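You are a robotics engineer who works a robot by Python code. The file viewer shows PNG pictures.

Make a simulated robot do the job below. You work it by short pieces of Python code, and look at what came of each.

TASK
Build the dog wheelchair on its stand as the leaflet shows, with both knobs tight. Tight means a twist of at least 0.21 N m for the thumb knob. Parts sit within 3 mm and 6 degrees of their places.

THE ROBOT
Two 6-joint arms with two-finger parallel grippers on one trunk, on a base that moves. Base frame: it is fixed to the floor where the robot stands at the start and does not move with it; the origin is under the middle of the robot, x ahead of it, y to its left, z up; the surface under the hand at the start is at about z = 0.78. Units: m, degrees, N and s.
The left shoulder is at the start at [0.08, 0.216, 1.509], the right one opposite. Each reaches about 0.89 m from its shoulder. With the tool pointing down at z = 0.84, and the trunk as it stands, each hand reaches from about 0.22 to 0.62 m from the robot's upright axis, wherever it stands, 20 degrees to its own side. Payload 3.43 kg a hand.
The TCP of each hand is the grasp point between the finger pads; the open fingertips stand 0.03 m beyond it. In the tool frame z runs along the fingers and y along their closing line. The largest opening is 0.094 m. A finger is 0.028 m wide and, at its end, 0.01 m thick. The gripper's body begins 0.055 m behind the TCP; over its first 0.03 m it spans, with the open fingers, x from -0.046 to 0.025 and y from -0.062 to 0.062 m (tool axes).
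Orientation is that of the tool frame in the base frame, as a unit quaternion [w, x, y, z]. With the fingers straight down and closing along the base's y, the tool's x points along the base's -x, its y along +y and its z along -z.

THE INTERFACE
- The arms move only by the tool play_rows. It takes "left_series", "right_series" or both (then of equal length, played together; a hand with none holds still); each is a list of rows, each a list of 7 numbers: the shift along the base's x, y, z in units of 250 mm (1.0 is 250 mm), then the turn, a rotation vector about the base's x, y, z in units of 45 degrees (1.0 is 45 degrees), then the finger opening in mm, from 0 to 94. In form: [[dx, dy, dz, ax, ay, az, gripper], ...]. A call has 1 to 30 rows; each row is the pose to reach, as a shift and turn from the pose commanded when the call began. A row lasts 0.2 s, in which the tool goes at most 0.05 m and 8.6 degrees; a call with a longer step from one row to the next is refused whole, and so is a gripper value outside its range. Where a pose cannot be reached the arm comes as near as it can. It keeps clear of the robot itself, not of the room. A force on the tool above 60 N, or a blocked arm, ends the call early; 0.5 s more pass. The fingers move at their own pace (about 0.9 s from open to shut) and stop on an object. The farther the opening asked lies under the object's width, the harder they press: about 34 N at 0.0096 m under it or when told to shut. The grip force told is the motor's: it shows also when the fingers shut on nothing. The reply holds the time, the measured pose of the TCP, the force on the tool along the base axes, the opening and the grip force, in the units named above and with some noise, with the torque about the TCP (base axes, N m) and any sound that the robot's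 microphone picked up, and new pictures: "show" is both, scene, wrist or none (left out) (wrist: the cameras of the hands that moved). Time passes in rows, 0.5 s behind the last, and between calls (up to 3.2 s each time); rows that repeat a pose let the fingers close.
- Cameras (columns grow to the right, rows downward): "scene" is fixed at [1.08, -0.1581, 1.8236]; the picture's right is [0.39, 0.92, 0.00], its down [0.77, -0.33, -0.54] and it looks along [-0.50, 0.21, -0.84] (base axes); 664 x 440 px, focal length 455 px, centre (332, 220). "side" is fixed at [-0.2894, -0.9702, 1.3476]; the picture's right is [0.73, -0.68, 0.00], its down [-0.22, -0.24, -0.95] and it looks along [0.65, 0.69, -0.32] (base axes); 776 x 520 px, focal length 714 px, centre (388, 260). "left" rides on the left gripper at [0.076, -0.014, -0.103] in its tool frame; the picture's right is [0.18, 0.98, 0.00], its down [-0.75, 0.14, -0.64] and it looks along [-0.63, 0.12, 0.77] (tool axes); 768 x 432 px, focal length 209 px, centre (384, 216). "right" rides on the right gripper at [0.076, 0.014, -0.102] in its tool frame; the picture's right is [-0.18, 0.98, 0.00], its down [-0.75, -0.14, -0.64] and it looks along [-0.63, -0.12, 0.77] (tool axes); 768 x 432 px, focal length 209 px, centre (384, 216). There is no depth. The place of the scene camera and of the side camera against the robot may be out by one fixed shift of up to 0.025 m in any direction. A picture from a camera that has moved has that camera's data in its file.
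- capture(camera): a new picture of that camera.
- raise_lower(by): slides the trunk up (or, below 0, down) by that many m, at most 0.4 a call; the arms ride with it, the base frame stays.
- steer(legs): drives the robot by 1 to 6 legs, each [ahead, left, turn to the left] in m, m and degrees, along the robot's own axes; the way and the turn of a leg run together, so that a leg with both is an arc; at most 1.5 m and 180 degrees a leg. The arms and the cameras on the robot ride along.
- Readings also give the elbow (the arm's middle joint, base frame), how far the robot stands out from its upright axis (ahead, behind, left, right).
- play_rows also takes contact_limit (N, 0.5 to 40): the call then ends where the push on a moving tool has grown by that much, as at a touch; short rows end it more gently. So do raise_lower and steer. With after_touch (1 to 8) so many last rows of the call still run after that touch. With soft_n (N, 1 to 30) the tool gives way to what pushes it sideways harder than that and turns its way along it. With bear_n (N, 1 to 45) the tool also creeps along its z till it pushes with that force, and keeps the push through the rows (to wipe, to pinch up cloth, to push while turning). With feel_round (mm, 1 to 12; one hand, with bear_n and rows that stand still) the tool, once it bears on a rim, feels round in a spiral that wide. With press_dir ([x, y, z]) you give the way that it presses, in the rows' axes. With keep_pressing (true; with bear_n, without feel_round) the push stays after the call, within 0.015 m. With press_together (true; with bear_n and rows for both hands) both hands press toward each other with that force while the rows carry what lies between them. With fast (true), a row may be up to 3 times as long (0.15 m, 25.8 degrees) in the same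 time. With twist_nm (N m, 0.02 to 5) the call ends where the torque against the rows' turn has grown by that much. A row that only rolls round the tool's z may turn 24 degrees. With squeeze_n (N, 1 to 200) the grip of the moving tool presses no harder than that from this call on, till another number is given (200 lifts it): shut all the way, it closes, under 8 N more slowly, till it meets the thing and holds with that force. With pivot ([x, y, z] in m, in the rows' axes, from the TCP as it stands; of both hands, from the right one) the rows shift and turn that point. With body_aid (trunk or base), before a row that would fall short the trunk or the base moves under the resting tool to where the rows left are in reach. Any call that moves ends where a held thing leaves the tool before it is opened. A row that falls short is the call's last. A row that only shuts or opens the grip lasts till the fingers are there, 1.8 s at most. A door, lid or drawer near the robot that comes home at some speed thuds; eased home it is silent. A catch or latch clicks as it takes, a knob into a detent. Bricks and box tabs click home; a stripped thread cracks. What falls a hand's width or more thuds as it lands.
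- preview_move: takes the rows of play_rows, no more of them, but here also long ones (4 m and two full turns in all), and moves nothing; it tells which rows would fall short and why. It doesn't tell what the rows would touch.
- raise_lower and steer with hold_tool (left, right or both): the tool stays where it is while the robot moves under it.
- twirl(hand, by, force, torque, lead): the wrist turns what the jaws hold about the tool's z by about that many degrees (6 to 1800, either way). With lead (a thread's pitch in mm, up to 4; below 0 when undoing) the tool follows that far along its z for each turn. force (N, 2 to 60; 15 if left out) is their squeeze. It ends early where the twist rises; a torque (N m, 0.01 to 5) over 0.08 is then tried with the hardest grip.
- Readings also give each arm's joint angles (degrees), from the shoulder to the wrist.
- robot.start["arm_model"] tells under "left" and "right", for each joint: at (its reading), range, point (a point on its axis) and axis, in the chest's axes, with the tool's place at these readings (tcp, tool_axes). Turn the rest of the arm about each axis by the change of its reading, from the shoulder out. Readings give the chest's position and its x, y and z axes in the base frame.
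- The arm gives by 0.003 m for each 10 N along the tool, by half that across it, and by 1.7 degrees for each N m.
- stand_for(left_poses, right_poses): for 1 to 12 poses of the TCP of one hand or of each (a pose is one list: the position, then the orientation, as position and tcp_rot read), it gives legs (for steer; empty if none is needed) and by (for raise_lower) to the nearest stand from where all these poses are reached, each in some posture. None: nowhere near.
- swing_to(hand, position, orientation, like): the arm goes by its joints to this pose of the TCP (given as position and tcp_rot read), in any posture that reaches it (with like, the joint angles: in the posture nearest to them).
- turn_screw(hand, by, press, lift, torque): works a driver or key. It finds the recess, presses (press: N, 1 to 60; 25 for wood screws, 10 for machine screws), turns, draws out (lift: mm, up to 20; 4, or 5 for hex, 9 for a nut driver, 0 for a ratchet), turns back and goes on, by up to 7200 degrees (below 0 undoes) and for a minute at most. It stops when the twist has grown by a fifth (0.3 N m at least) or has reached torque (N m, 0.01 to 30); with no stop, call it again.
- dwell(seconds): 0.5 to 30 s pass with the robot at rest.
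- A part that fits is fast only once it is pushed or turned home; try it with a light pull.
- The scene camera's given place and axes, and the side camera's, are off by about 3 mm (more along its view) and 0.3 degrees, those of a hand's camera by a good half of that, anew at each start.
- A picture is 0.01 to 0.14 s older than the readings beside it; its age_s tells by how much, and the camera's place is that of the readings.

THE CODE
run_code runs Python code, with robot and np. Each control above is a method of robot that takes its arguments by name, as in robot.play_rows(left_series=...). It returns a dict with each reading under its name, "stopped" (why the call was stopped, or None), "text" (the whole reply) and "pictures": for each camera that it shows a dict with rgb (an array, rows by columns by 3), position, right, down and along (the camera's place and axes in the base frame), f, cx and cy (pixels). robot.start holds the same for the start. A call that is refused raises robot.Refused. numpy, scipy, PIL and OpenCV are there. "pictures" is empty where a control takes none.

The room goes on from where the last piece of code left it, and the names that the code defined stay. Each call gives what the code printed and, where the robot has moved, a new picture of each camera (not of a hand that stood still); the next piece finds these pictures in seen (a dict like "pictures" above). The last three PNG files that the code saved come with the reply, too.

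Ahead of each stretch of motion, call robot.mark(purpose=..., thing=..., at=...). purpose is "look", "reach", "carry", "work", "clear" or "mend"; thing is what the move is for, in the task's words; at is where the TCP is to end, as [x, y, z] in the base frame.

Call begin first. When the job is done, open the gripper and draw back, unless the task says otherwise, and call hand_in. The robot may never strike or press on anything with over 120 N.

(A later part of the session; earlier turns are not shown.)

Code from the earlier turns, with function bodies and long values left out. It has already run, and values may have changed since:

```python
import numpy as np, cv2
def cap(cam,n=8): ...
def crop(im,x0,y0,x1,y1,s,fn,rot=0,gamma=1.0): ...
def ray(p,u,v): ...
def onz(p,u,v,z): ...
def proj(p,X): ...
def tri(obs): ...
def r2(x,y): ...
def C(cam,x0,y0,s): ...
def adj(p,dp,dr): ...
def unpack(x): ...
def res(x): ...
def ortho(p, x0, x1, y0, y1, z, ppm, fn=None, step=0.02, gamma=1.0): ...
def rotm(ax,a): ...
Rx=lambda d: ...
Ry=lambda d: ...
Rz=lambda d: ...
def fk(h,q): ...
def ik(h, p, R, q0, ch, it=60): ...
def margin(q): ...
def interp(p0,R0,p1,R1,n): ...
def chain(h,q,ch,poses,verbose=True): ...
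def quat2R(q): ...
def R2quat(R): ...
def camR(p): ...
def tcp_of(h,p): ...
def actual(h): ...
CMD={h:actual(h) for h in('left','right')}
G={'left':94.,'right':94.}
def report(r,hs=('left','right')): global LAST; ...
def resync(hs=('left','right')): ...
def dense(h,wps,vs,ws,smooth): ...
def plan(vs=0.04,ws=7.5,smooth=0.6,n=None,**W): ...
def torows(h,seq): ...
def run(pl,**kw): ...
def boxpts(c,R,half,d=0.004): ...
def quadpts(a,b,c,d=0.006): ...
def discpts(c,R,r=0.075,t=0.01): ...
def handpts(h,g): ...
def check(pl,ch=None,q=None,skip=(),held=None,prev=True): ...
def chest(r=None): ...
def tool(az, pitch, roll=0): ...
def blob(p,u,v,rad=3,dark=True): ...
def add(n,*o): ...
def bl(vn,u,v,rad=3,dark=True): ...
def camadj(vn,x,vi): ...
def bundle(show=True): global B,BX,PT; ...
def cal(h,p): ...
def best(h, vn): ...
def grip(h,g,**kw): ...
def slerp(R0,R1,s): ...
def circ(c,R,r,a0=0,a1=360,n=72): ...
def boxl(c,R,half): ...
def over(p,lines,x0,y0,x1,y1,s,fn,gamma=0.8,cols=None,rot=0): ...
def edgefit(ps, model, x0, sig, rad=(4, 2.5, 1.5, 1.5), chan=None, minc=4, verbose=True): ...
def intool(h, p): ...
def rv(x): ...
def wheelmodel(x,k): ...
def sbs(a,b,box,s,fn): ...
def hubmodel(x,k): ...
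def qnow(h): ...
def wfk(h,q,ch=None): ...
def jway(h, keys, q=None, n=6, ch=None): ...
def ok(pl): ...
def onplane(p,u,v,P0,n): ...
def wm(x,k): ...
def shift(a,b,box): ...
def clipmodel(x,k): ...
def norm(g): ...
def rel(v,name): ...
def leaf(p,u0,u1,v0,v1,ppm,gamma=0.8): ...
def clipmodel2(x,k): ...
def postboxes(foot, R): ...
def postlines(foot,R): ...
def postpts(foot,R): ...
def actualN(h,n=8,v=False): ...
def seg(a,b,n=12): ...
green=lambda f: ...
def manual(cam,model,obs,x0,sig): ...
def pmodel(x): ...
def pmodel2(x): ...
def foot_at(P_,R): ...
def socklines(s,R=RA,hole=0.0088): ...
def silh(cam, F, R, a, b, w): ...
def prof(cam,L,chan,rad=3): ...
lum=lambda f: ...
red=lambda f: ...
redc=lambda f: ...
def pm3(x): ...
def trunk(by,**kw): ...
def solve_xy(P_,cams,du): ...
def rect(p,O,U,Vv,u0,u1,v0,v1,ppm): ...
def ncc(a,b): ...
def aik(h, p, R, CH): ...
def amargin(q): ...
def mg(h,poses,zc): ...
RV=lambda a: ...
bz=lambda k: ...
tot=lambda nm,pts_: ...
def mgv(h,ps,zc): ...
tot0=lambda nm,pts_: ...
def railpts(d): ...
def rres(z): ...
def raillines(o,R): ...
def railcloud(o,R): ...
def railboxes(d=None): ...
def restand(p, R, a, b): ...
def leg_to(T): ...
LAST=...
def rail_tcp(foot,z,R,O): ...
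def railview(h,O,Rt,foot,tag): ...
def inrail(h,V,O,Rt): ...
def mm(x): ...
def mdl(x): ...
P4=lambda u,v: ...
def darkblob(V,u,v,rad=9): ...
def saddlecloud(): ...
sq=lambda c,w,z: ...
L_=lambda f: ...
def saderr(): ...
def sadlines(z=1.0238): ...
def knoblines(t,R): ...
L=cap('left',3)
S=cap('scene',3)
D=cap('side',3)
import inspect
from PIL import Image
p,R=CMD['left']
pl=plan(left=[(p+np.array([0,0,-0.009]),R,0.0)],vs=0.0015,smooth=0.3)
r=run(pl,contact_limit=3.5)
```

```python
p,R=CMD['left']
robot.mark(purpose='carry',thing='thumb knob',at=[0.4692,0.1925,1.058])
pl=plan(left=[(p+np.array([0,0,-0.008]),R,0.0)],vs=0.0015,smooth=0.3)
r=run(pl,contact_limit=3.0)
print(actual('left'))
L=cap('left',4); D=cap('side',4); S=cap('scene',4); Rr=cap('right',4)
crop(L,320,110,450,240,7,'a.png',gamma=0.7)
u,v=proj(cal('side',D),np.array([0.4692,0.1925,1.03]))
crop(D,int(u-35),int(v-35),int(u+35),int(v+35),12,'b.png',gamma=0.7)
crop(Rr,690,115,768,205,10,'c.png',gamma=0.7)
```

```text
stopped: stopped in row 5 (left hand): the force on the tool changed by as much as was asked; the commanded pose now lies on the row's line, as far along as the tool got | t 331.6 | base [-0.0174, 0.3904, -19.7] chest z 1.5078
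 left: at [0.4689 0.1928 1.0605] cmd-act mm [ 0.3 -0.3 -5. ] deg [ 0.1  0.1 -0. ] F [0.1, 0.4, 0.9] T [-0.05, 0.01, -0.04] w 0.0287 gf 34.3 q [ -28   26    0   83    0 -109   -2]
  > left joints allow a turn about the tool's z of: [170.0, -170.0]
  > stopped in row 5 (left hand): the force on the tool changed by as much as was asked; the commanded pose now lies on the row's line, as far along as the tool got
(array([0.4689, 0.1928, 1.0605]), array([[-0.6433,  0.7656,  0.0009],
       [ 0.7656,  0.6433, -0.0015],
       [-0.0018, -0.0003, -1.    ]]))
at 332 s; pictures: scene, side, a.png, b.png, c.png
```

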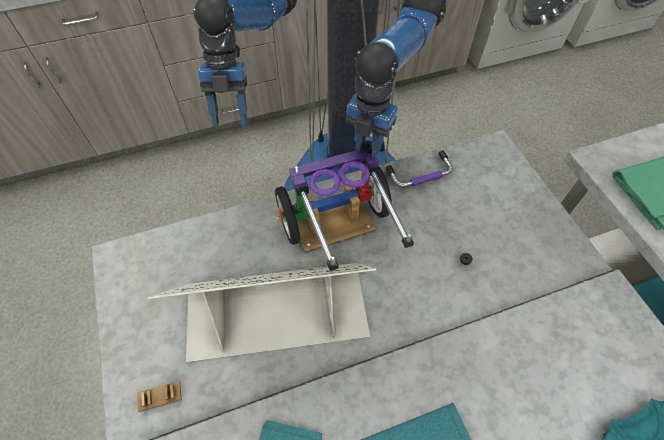

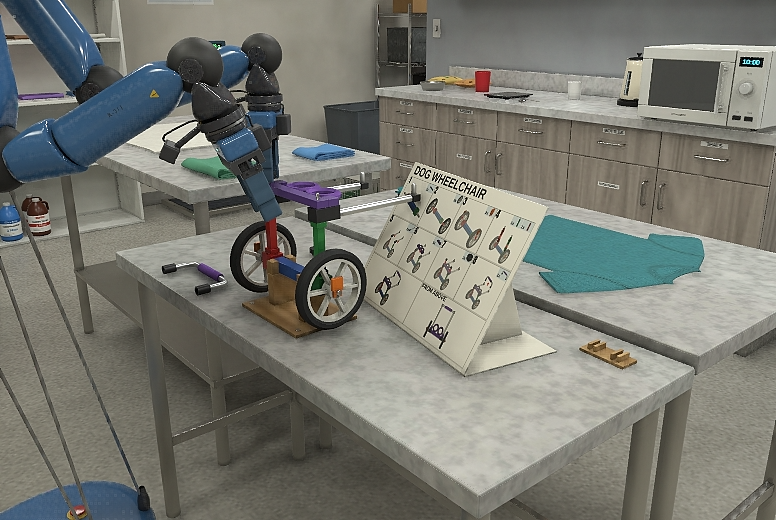

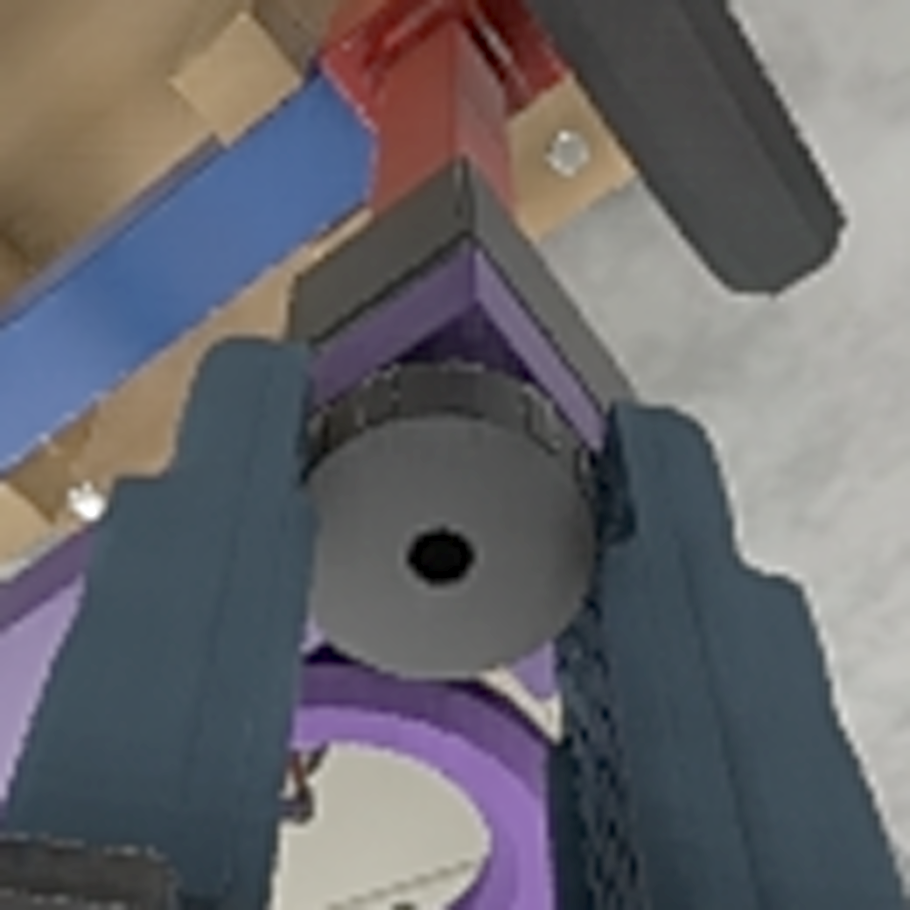

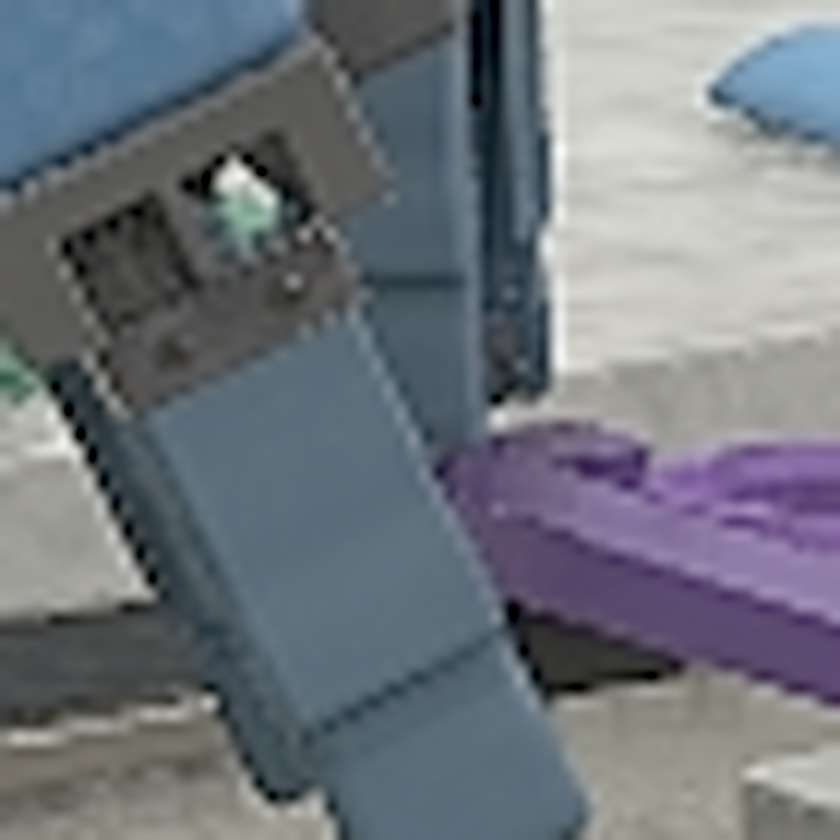

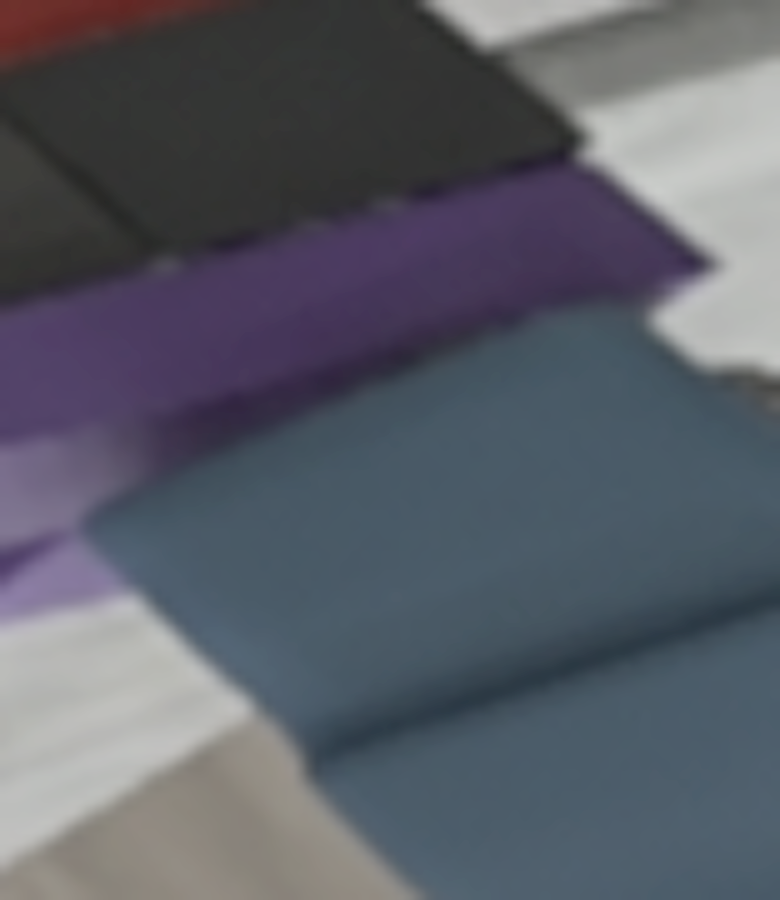

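```python
print(CMD['left'][0])
robot.mark(purpose='work',thing='thumb knob',at=[0.4689,0.1928,1.0575])
r=robot.twirl(hand='left',by=1440,lead=1.0,torque=0.30)
print(r['text'])
LAST=r
print(actual('left'))
L=cap('left',4)
crop(L,320,110,450,240,7,'a.png',gamma=0.7)
```

```text
[0.4689 0.1928 1.0605]
clock: 391.8
left_position: [0.4694, 0.1957, 1.0584]
left_tcp_rot: [0.005, 0.984, -0.177, -0.007]
left_ft_force: [0.9, -0.5, -0.6]
left_mean force: [0.12, 0.11, -0.51]
left_wrist_torque: [-0.01, 0.0, -0.04]
left_grip_width: 0.0451
left_grasp_force: 0.1
left_joint angles: [-27.4, 25.8, 0.0, 82.8, 1.0, -108.8, -152.9]
left_elbow: [0.2604, 0.4253, 1.1946]
right_position: [0.2785, -0.071, 1.0799]
right_tcp_rot: [0.19, 0.168, 0.967, -0.036]
right_ft_force: [-1.1, -0.2, 0.3]
right_mean force: [-0.28, -0.11, -0.11]
right_wrist_torque: [-0.01, -0.05, 0.05]
right_grip_width: 0.0534
right_grasp_force: 0.1
right_joint angles: [22.7, -4.7, 0.0, 124.6, 8.1, -99.0, -19.8]
right_elbow: [-0.0132, 0.158, 1.1459]
trunk travel left (down, up): [-0.839, 0.001]
robot x, y, heading: [-0.0174, 0.3904, -19.7]
stands out: [0.631, 0.368, 0.346, 0.381]
chest position: [-0.0183, 0.3889, 1.5079]
chest axes: [[0.9414, -0.3374, -0.0001], [0.3374, 0.9414, 0.0001], [0.0001, -0.0001, 1.0]]
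fingers rolled: 1050.0
strokes: 7
(array([0.4693, 0.1948, 1.0579]), array([[ 0.9382, -0.3459, -0.0133],
       [-0.346 , -0.9382, -0.0092],
       [-0.0093,  0.0132, -0.9999]]))
at 392 s; pictures: scene, left, side, a.png
```

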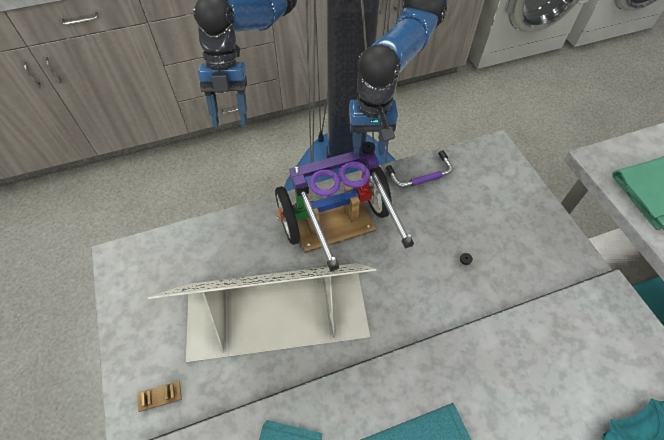

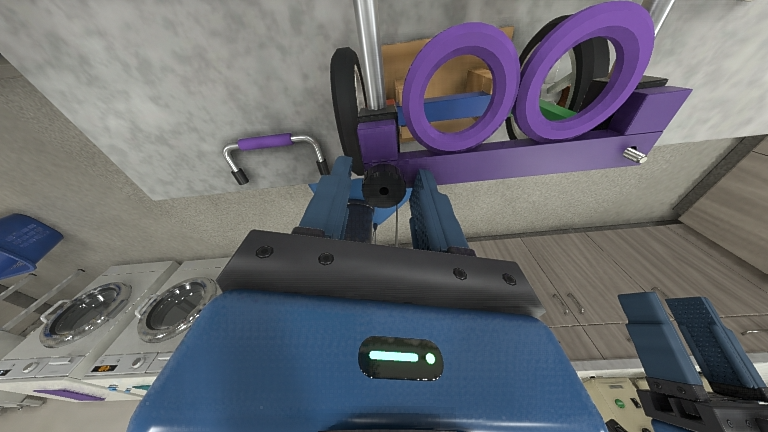

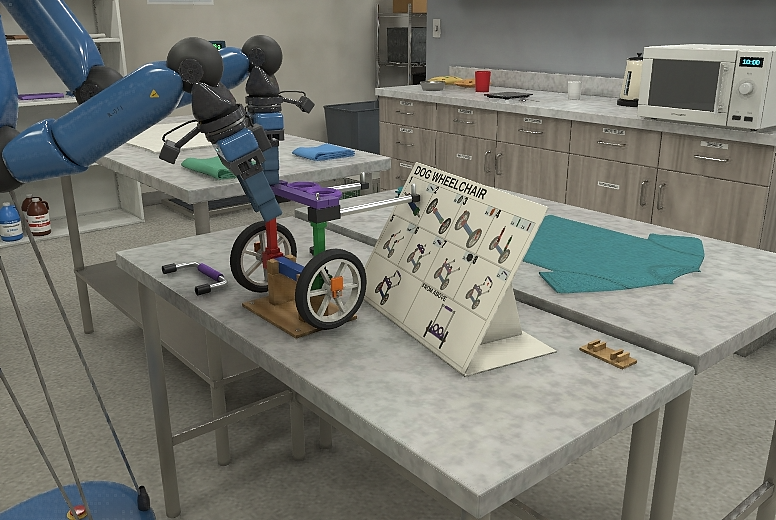

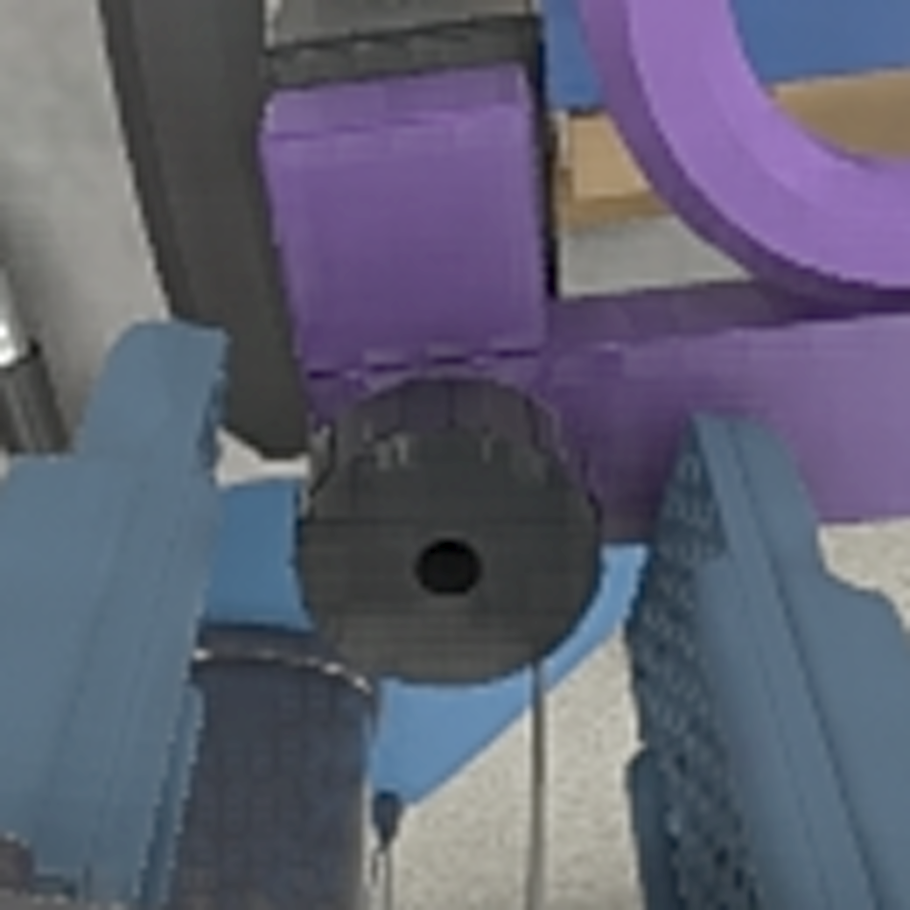

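```python
print(r['stopped'], [k for k in r.keys()])
resync(('left',))
print(CMD['left'],G)
V=cal('left',L)
K1L=L
# knob top centre ray
u,v=320+448/7-0.5,110+567/7-0.5
for z in (1.040,1.041,1.042,1.043,1.044): print(z,onz(V,u,v,z))
import inspect
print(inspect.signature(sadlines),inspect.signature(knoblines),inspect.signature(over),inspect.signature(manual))
sl=sadlines()
over(V,sl,300,0,720,240,3.5,'b.png')
crop(L,300,0,720,240,3.5,'c.png',gamma=0.7)
```

```text
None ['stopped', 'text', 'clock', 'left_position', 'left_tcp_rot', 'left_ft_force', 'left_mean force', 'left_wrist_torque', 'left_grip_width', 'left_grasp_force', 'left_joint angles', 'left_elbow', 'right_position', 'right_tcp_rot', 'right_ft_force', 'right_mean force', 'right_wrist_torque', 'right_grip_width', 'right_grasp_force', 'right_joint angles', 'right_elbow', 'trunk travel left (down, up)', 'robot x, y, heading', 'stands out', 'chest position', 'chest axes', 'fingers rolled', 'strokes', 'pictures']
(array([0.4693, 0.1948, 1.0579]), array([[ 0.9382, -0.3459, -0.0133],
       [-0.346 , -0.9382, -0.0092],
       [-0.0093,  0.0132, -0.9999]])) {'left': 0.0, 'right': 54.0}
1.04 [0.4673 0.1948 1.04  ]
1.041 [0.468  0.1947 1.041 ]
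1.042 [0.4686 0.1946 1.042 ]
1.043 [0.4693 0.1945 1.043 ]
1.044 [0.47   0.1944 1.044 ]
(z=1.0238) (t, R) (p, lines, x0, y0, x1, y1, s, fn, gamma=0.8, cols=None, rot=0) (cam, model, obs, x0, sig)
at 392 s; pictures: b.png, c.png
```

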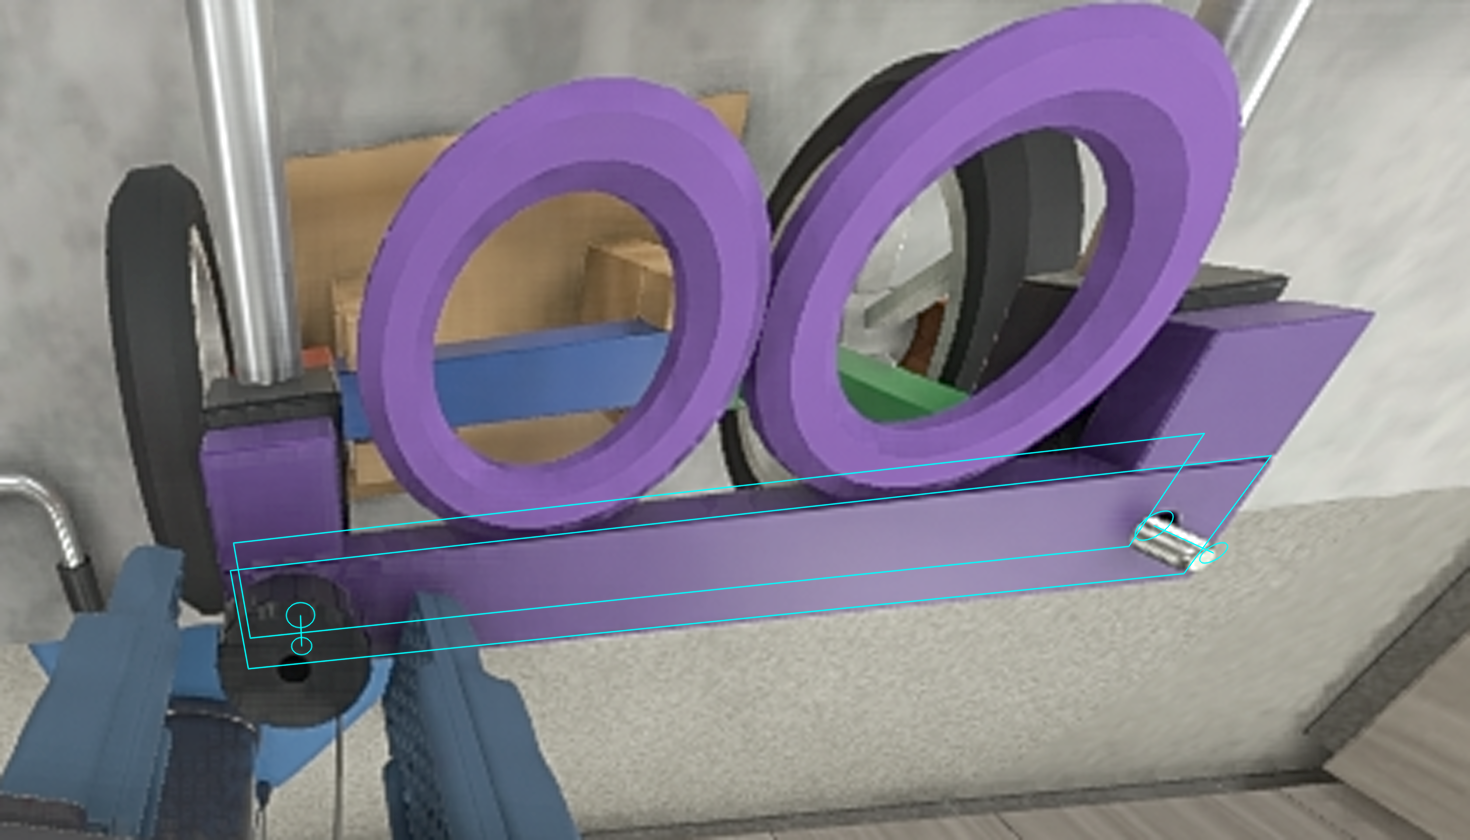

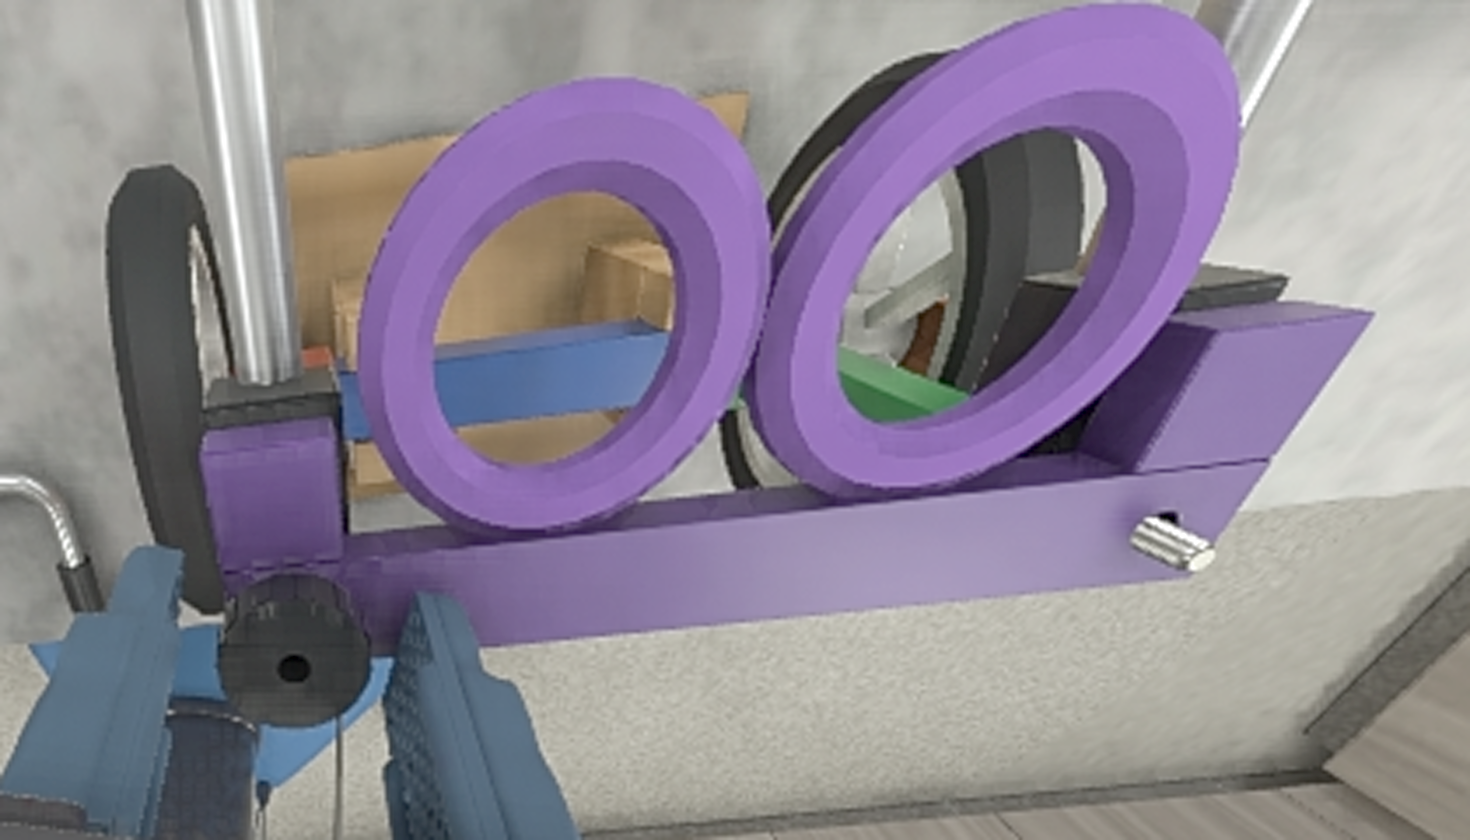

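```python
robot.mark(purpose='work',thing='thumb knob',at=[0.4692,0.1945,1.056])
r=robot.twirl(hand='left',by=750,lead=1.0,torque=0.30)
print(r['stopped']); print('\n'.join(l for l in r['text'].split('\n') if not l.startswith('right')))
LAST=r
print(actual('left'))
L=cap('left',4); V=cal('left',L)
crop(L,320,110,450,240,7,'a.png',gamma=0.7)
over(V,sadlines(),300,0,720,240,3.5,'b.png')
```

```text
it has come off its thread and is still held
clock: 427.9
left_position: [0.4694, 0.1929, 1.0553]
left_tcp_rot: [-0.002, 0.705, 0.709, -0.009]
left_ft_force: [0.5, 0.2, -0.3]
left_wrist_torque: [0.0, -0.07, -0.15]
left_grip_width: 0.0282
left_grasp_force: 12.4
left_joint angles: [-27.5, 25.7, 0.0, 82.5, 1.1, -108.4, -42.1]
left_elbow: [0.2604, 0.4253, 1.1946]
trunk travel left (down, up): [-0.839, 0.001]
robot x, y, heading: [-0.0174, 0.3904, -19.7]
stands out: [0.58, 0.368, 0.346, 0.381]
chest position: [-0.0182, 0.3888, 1.5078]
chest axes: [[0.9413, -0.3375, -0.0002], [0.3375, 0.9413, 0.0001], [0.0002, -0.0002, 1.0]]
heard: pop
fingers rolled: 429.0
strokes: 4
stopped: it has come off its thread and is still held
(array([0.4676, 0.1938, 1.0558]), array([[-0.0074,  0.9998, -0.0168],
       [ 0.9999,  0.0072, -0.0101],
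       [-0.01  , -0.0169, -0.9998]]))
at 428 s; pictures: scene, left, side, a.png, b.png
```

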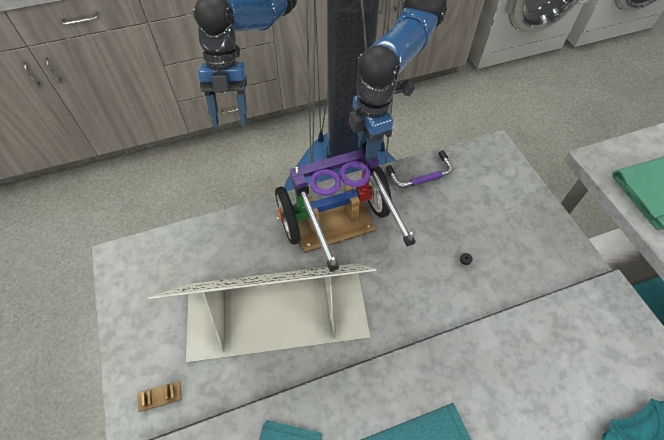

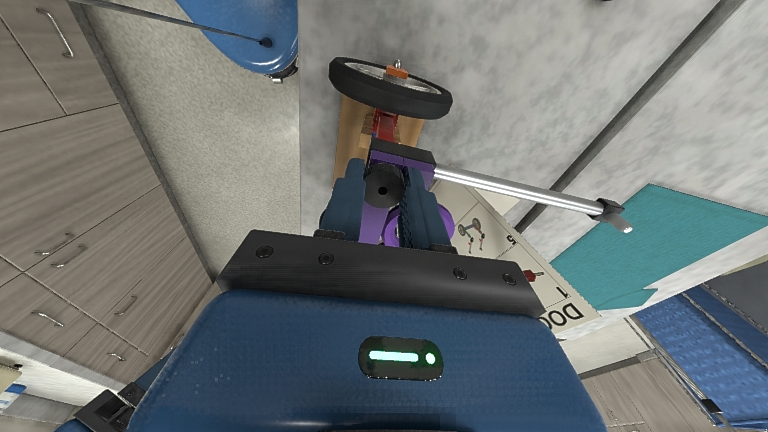

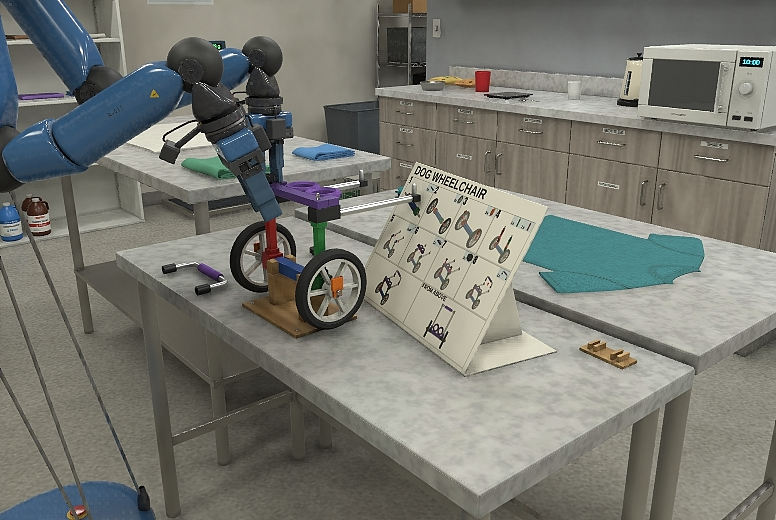

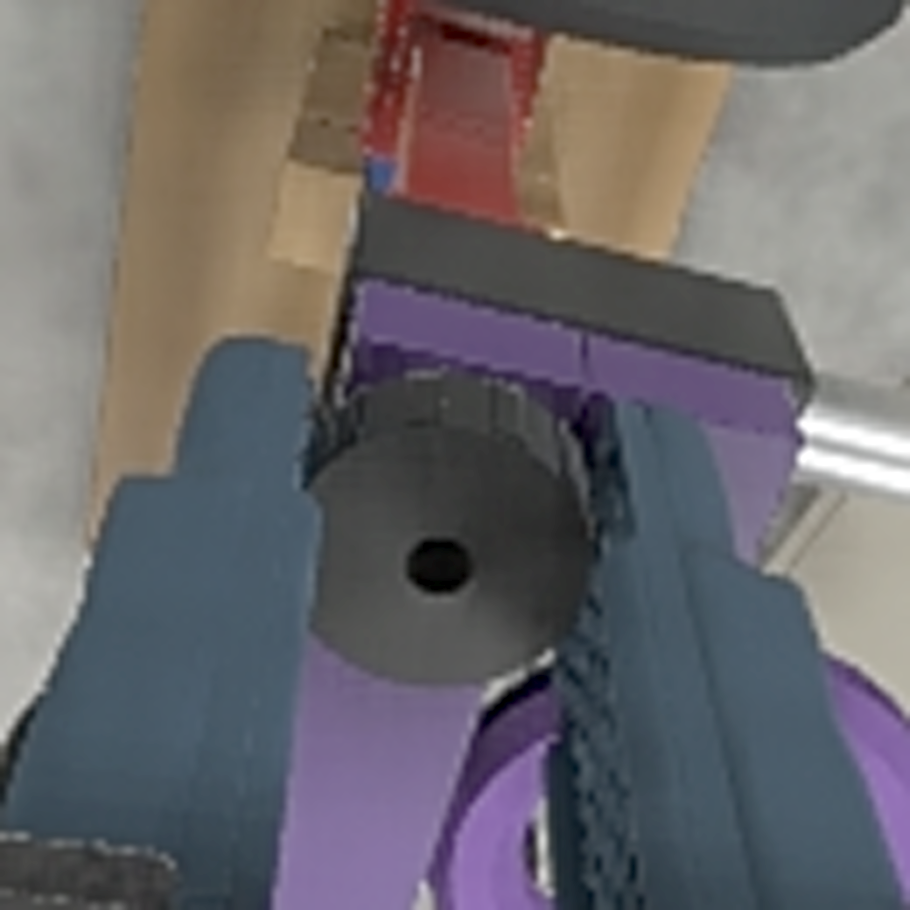

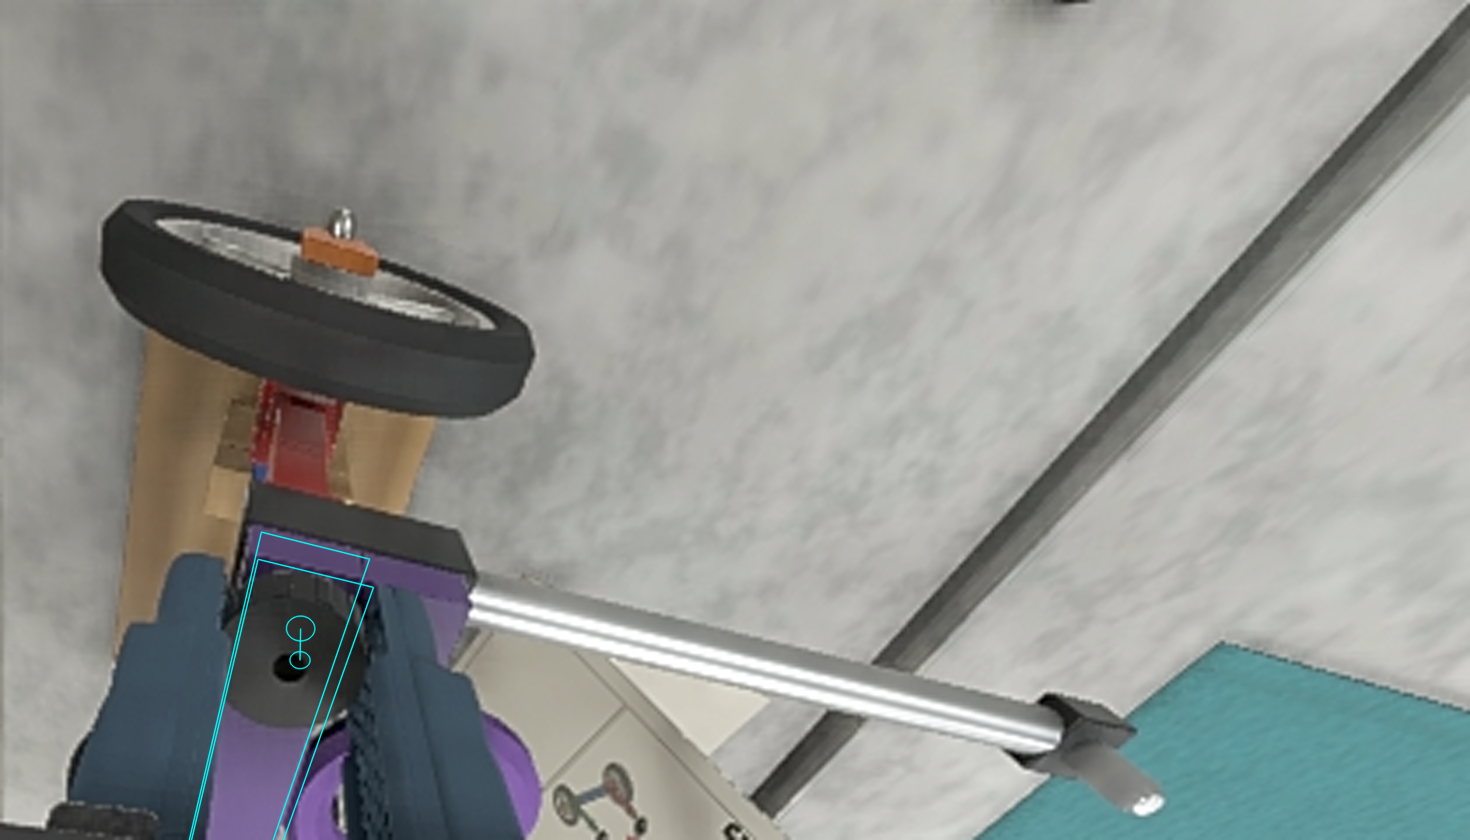

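```python
S0,D0,R0=S,D,Rr
S=cap('scene',8); D=cap('side',8); Rr=cap('right',8); L=cap('left',8)
import inspect
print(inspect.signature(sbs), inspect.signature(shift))
sbs(S0,S,(265,135,425,280),5,'a.png')
sbs(D0,D,(220,160,380,340),5,'b.png')
Image.fromarray(Rr['rgb']).resize((1536,864),Image.LANCZOS).save('c.png')
print(r['text'])
```

```text
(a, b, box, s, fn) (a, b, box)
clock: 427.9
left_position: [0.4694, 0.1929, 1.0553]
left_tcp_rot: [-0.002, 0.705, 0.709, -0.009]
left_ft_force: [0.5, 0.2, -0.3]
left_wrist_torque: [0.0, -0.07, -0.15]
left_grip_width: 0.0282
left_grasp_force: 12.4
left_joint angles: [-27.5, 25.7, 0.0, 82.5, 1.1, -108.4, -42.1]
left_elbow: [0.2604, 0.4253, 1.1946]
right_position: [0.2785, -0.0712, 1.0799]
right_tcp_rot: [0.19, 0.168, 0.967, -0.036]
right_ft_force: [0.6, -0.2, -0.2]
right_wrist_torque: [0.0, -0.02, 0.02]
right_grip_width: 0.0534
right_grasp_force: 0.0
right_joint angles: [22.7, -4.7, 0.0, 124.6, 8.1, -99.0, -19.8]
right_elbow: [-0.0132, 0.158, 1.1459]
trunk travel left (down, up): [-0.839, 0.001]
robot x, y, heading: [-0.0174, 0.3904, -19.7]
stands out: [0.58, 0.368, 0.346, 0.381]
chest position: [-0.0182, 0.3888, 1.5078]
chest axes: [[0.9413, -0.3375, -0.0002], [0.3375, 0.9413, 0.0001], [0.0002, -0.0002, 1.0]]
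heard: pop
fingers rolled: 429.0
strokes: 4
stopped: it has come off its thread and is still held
at 428 s; pictures: a.png, b.png, c.png
```

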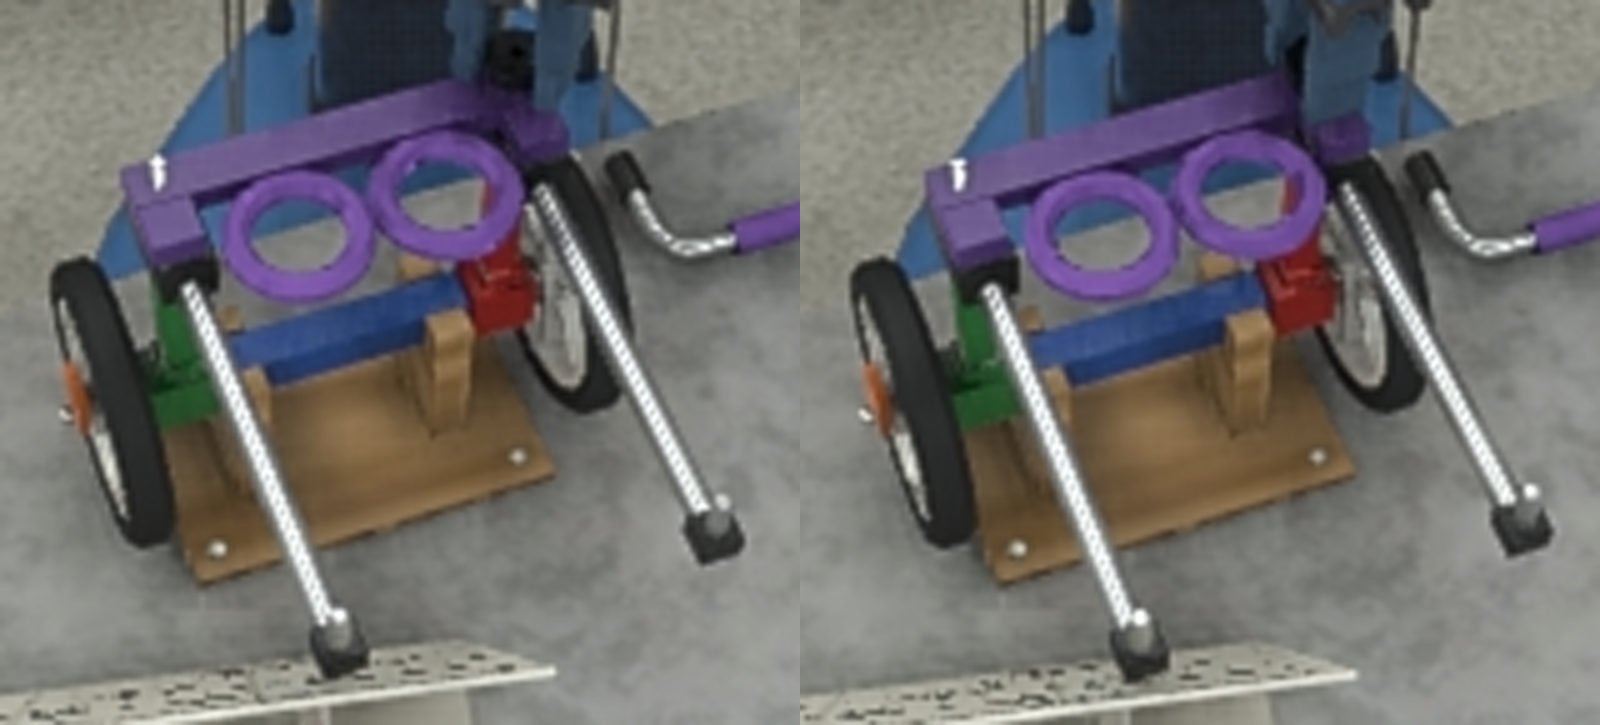

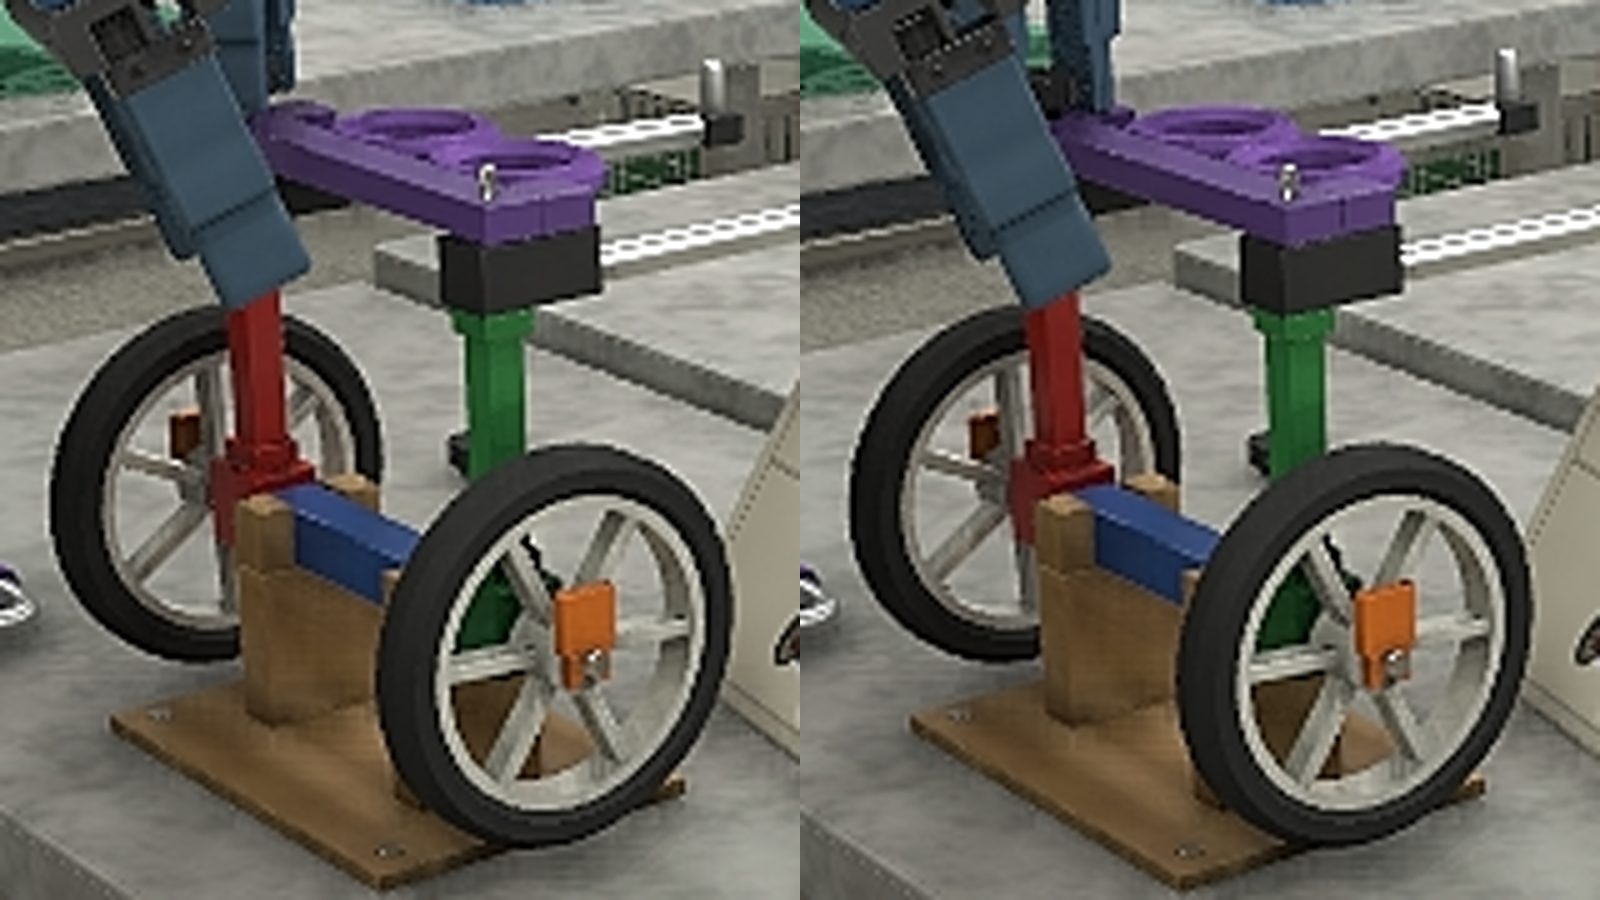

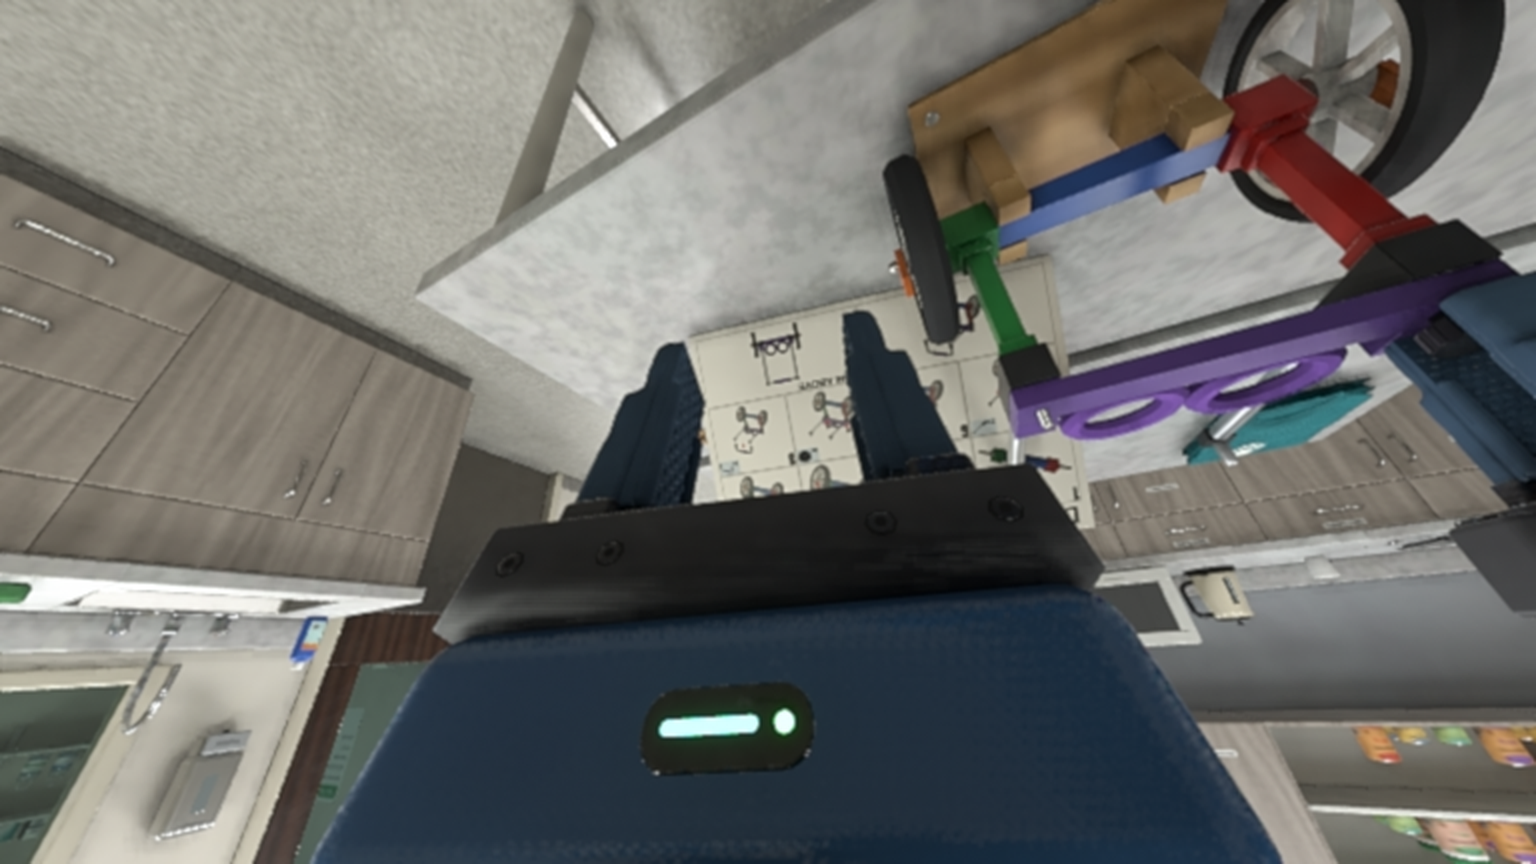

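```python
def bx(x0,y0,x1,y1,ox,oy,s): return (int(ox+x0/s),int(oy+y0/s),int(ox+x1/s),int(oy+y1/s))
side={'redshaft':(215,320,300,420),'redcollar':(215,425,320,490),'Lwheel':(40,380,130,600),'Lclip':(155,400,215,470),'axle':(295,490,410,600),'gshaft':(450,300,540,420),'gblock':(430,190,610,320),'Ltip':(685,45,755,155),'Rwheel':(500,700,700,850),'Rclip':(545,570,630,700),'stand':(100,690,400,880),'saddlemid':(330,100,440,220)}
for k,b in side.items():
    try: print('side',k,np.round(shift(D0,D,bx(*b,220,160,5)),2))
    except Exception as e: print(k,e)
sc={'Ltip':(675,485,755,570),'Rtip':(300,600,380,690),'saddleG':(115,145,215,260),'ringL':(365,125,520,265),'ringR':(220,165,370,305),'redblock':(465,270,540,340),'Lwheel':(530,340,620,420),'Rwheel':(45,250,170,550),'leaf':(420,635,565,700),'stand':(190,440,560,590)}
for k,b in sc.items():
    try: print('scene',k,np.round(shift(S0,S,bx(*b,265,135,5)),2))
    except Exception as e: print(k,e)
rc={'redblock':(1225,70,1320,130),'redcollar':(1220,120,1300,175),'redshaft':(1280,150,1390,230),'redtop':(1335,205,1440,275),'Lblock':(1420,215,1500,280),'axle':(1030,140,1220,220),'stand':(905,60,1130,150),'green':(950,200,1040,350),'gblock':(995,340,1070,440),'Lwheel':(1380,0,1510,160)}
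for k,b in rc.items():
    try: print('right',k,np.round(shift(R0,Rr,bx(*b,0,0,2)),2))
    except Exception as e: print(k,e)
sbs(R0,Rr,(590,20,768,200),4.5,'a.png')
```

```text
side redshaft [-0.17  0.03]
side redcollar [-0.13 -0.  ]
side Lwheel [-0.05  0.01]
side Lclip [-0.14  0.04]
side axle [0.01 0.01]
side gshaft [ 0.03 -0.01]
side gblock [0.03 0.  ]
side Ltip [-0.51 -0.51]
side Rwheel [-0.   -0.01]
side Rclip [ 0.04 -0.01]
side stand [0.01 0.01]
side saddlemid [-0.44 -0.01]
scene Ltip [ 1.5  -1.58]
scene Rtip [0.07 0.18]
scene saddleG [0.1  0.07]
scene ringL [ 0.29 -0.09]
scene ringR [ 0.51 -0.  ]
scene redblock [0.01 0.  ]
scene Lwheel [ 0.11 -0.09]
scene Rwheel [ 0.08 -0.01]
scene leaf [0.13 0.54]
scene stand [0.01 0.01]
right redblock [ 0.57 -0.43]
right redcollar [ 0.46 -0.15]
right redshaft [ 1.13 -0.52]
right redtop [ 1.25 -0.82]
right Lblock [ 1.99 -1.  ]
right axle [ 0.24 -0.12]
right stand [ 0.05 -0.01]
right green [0.32 0.01]
right gblock [0.45 0.01]
right Lwheel [0.55 0.  ]
at 428 s; pictures: a.png
```

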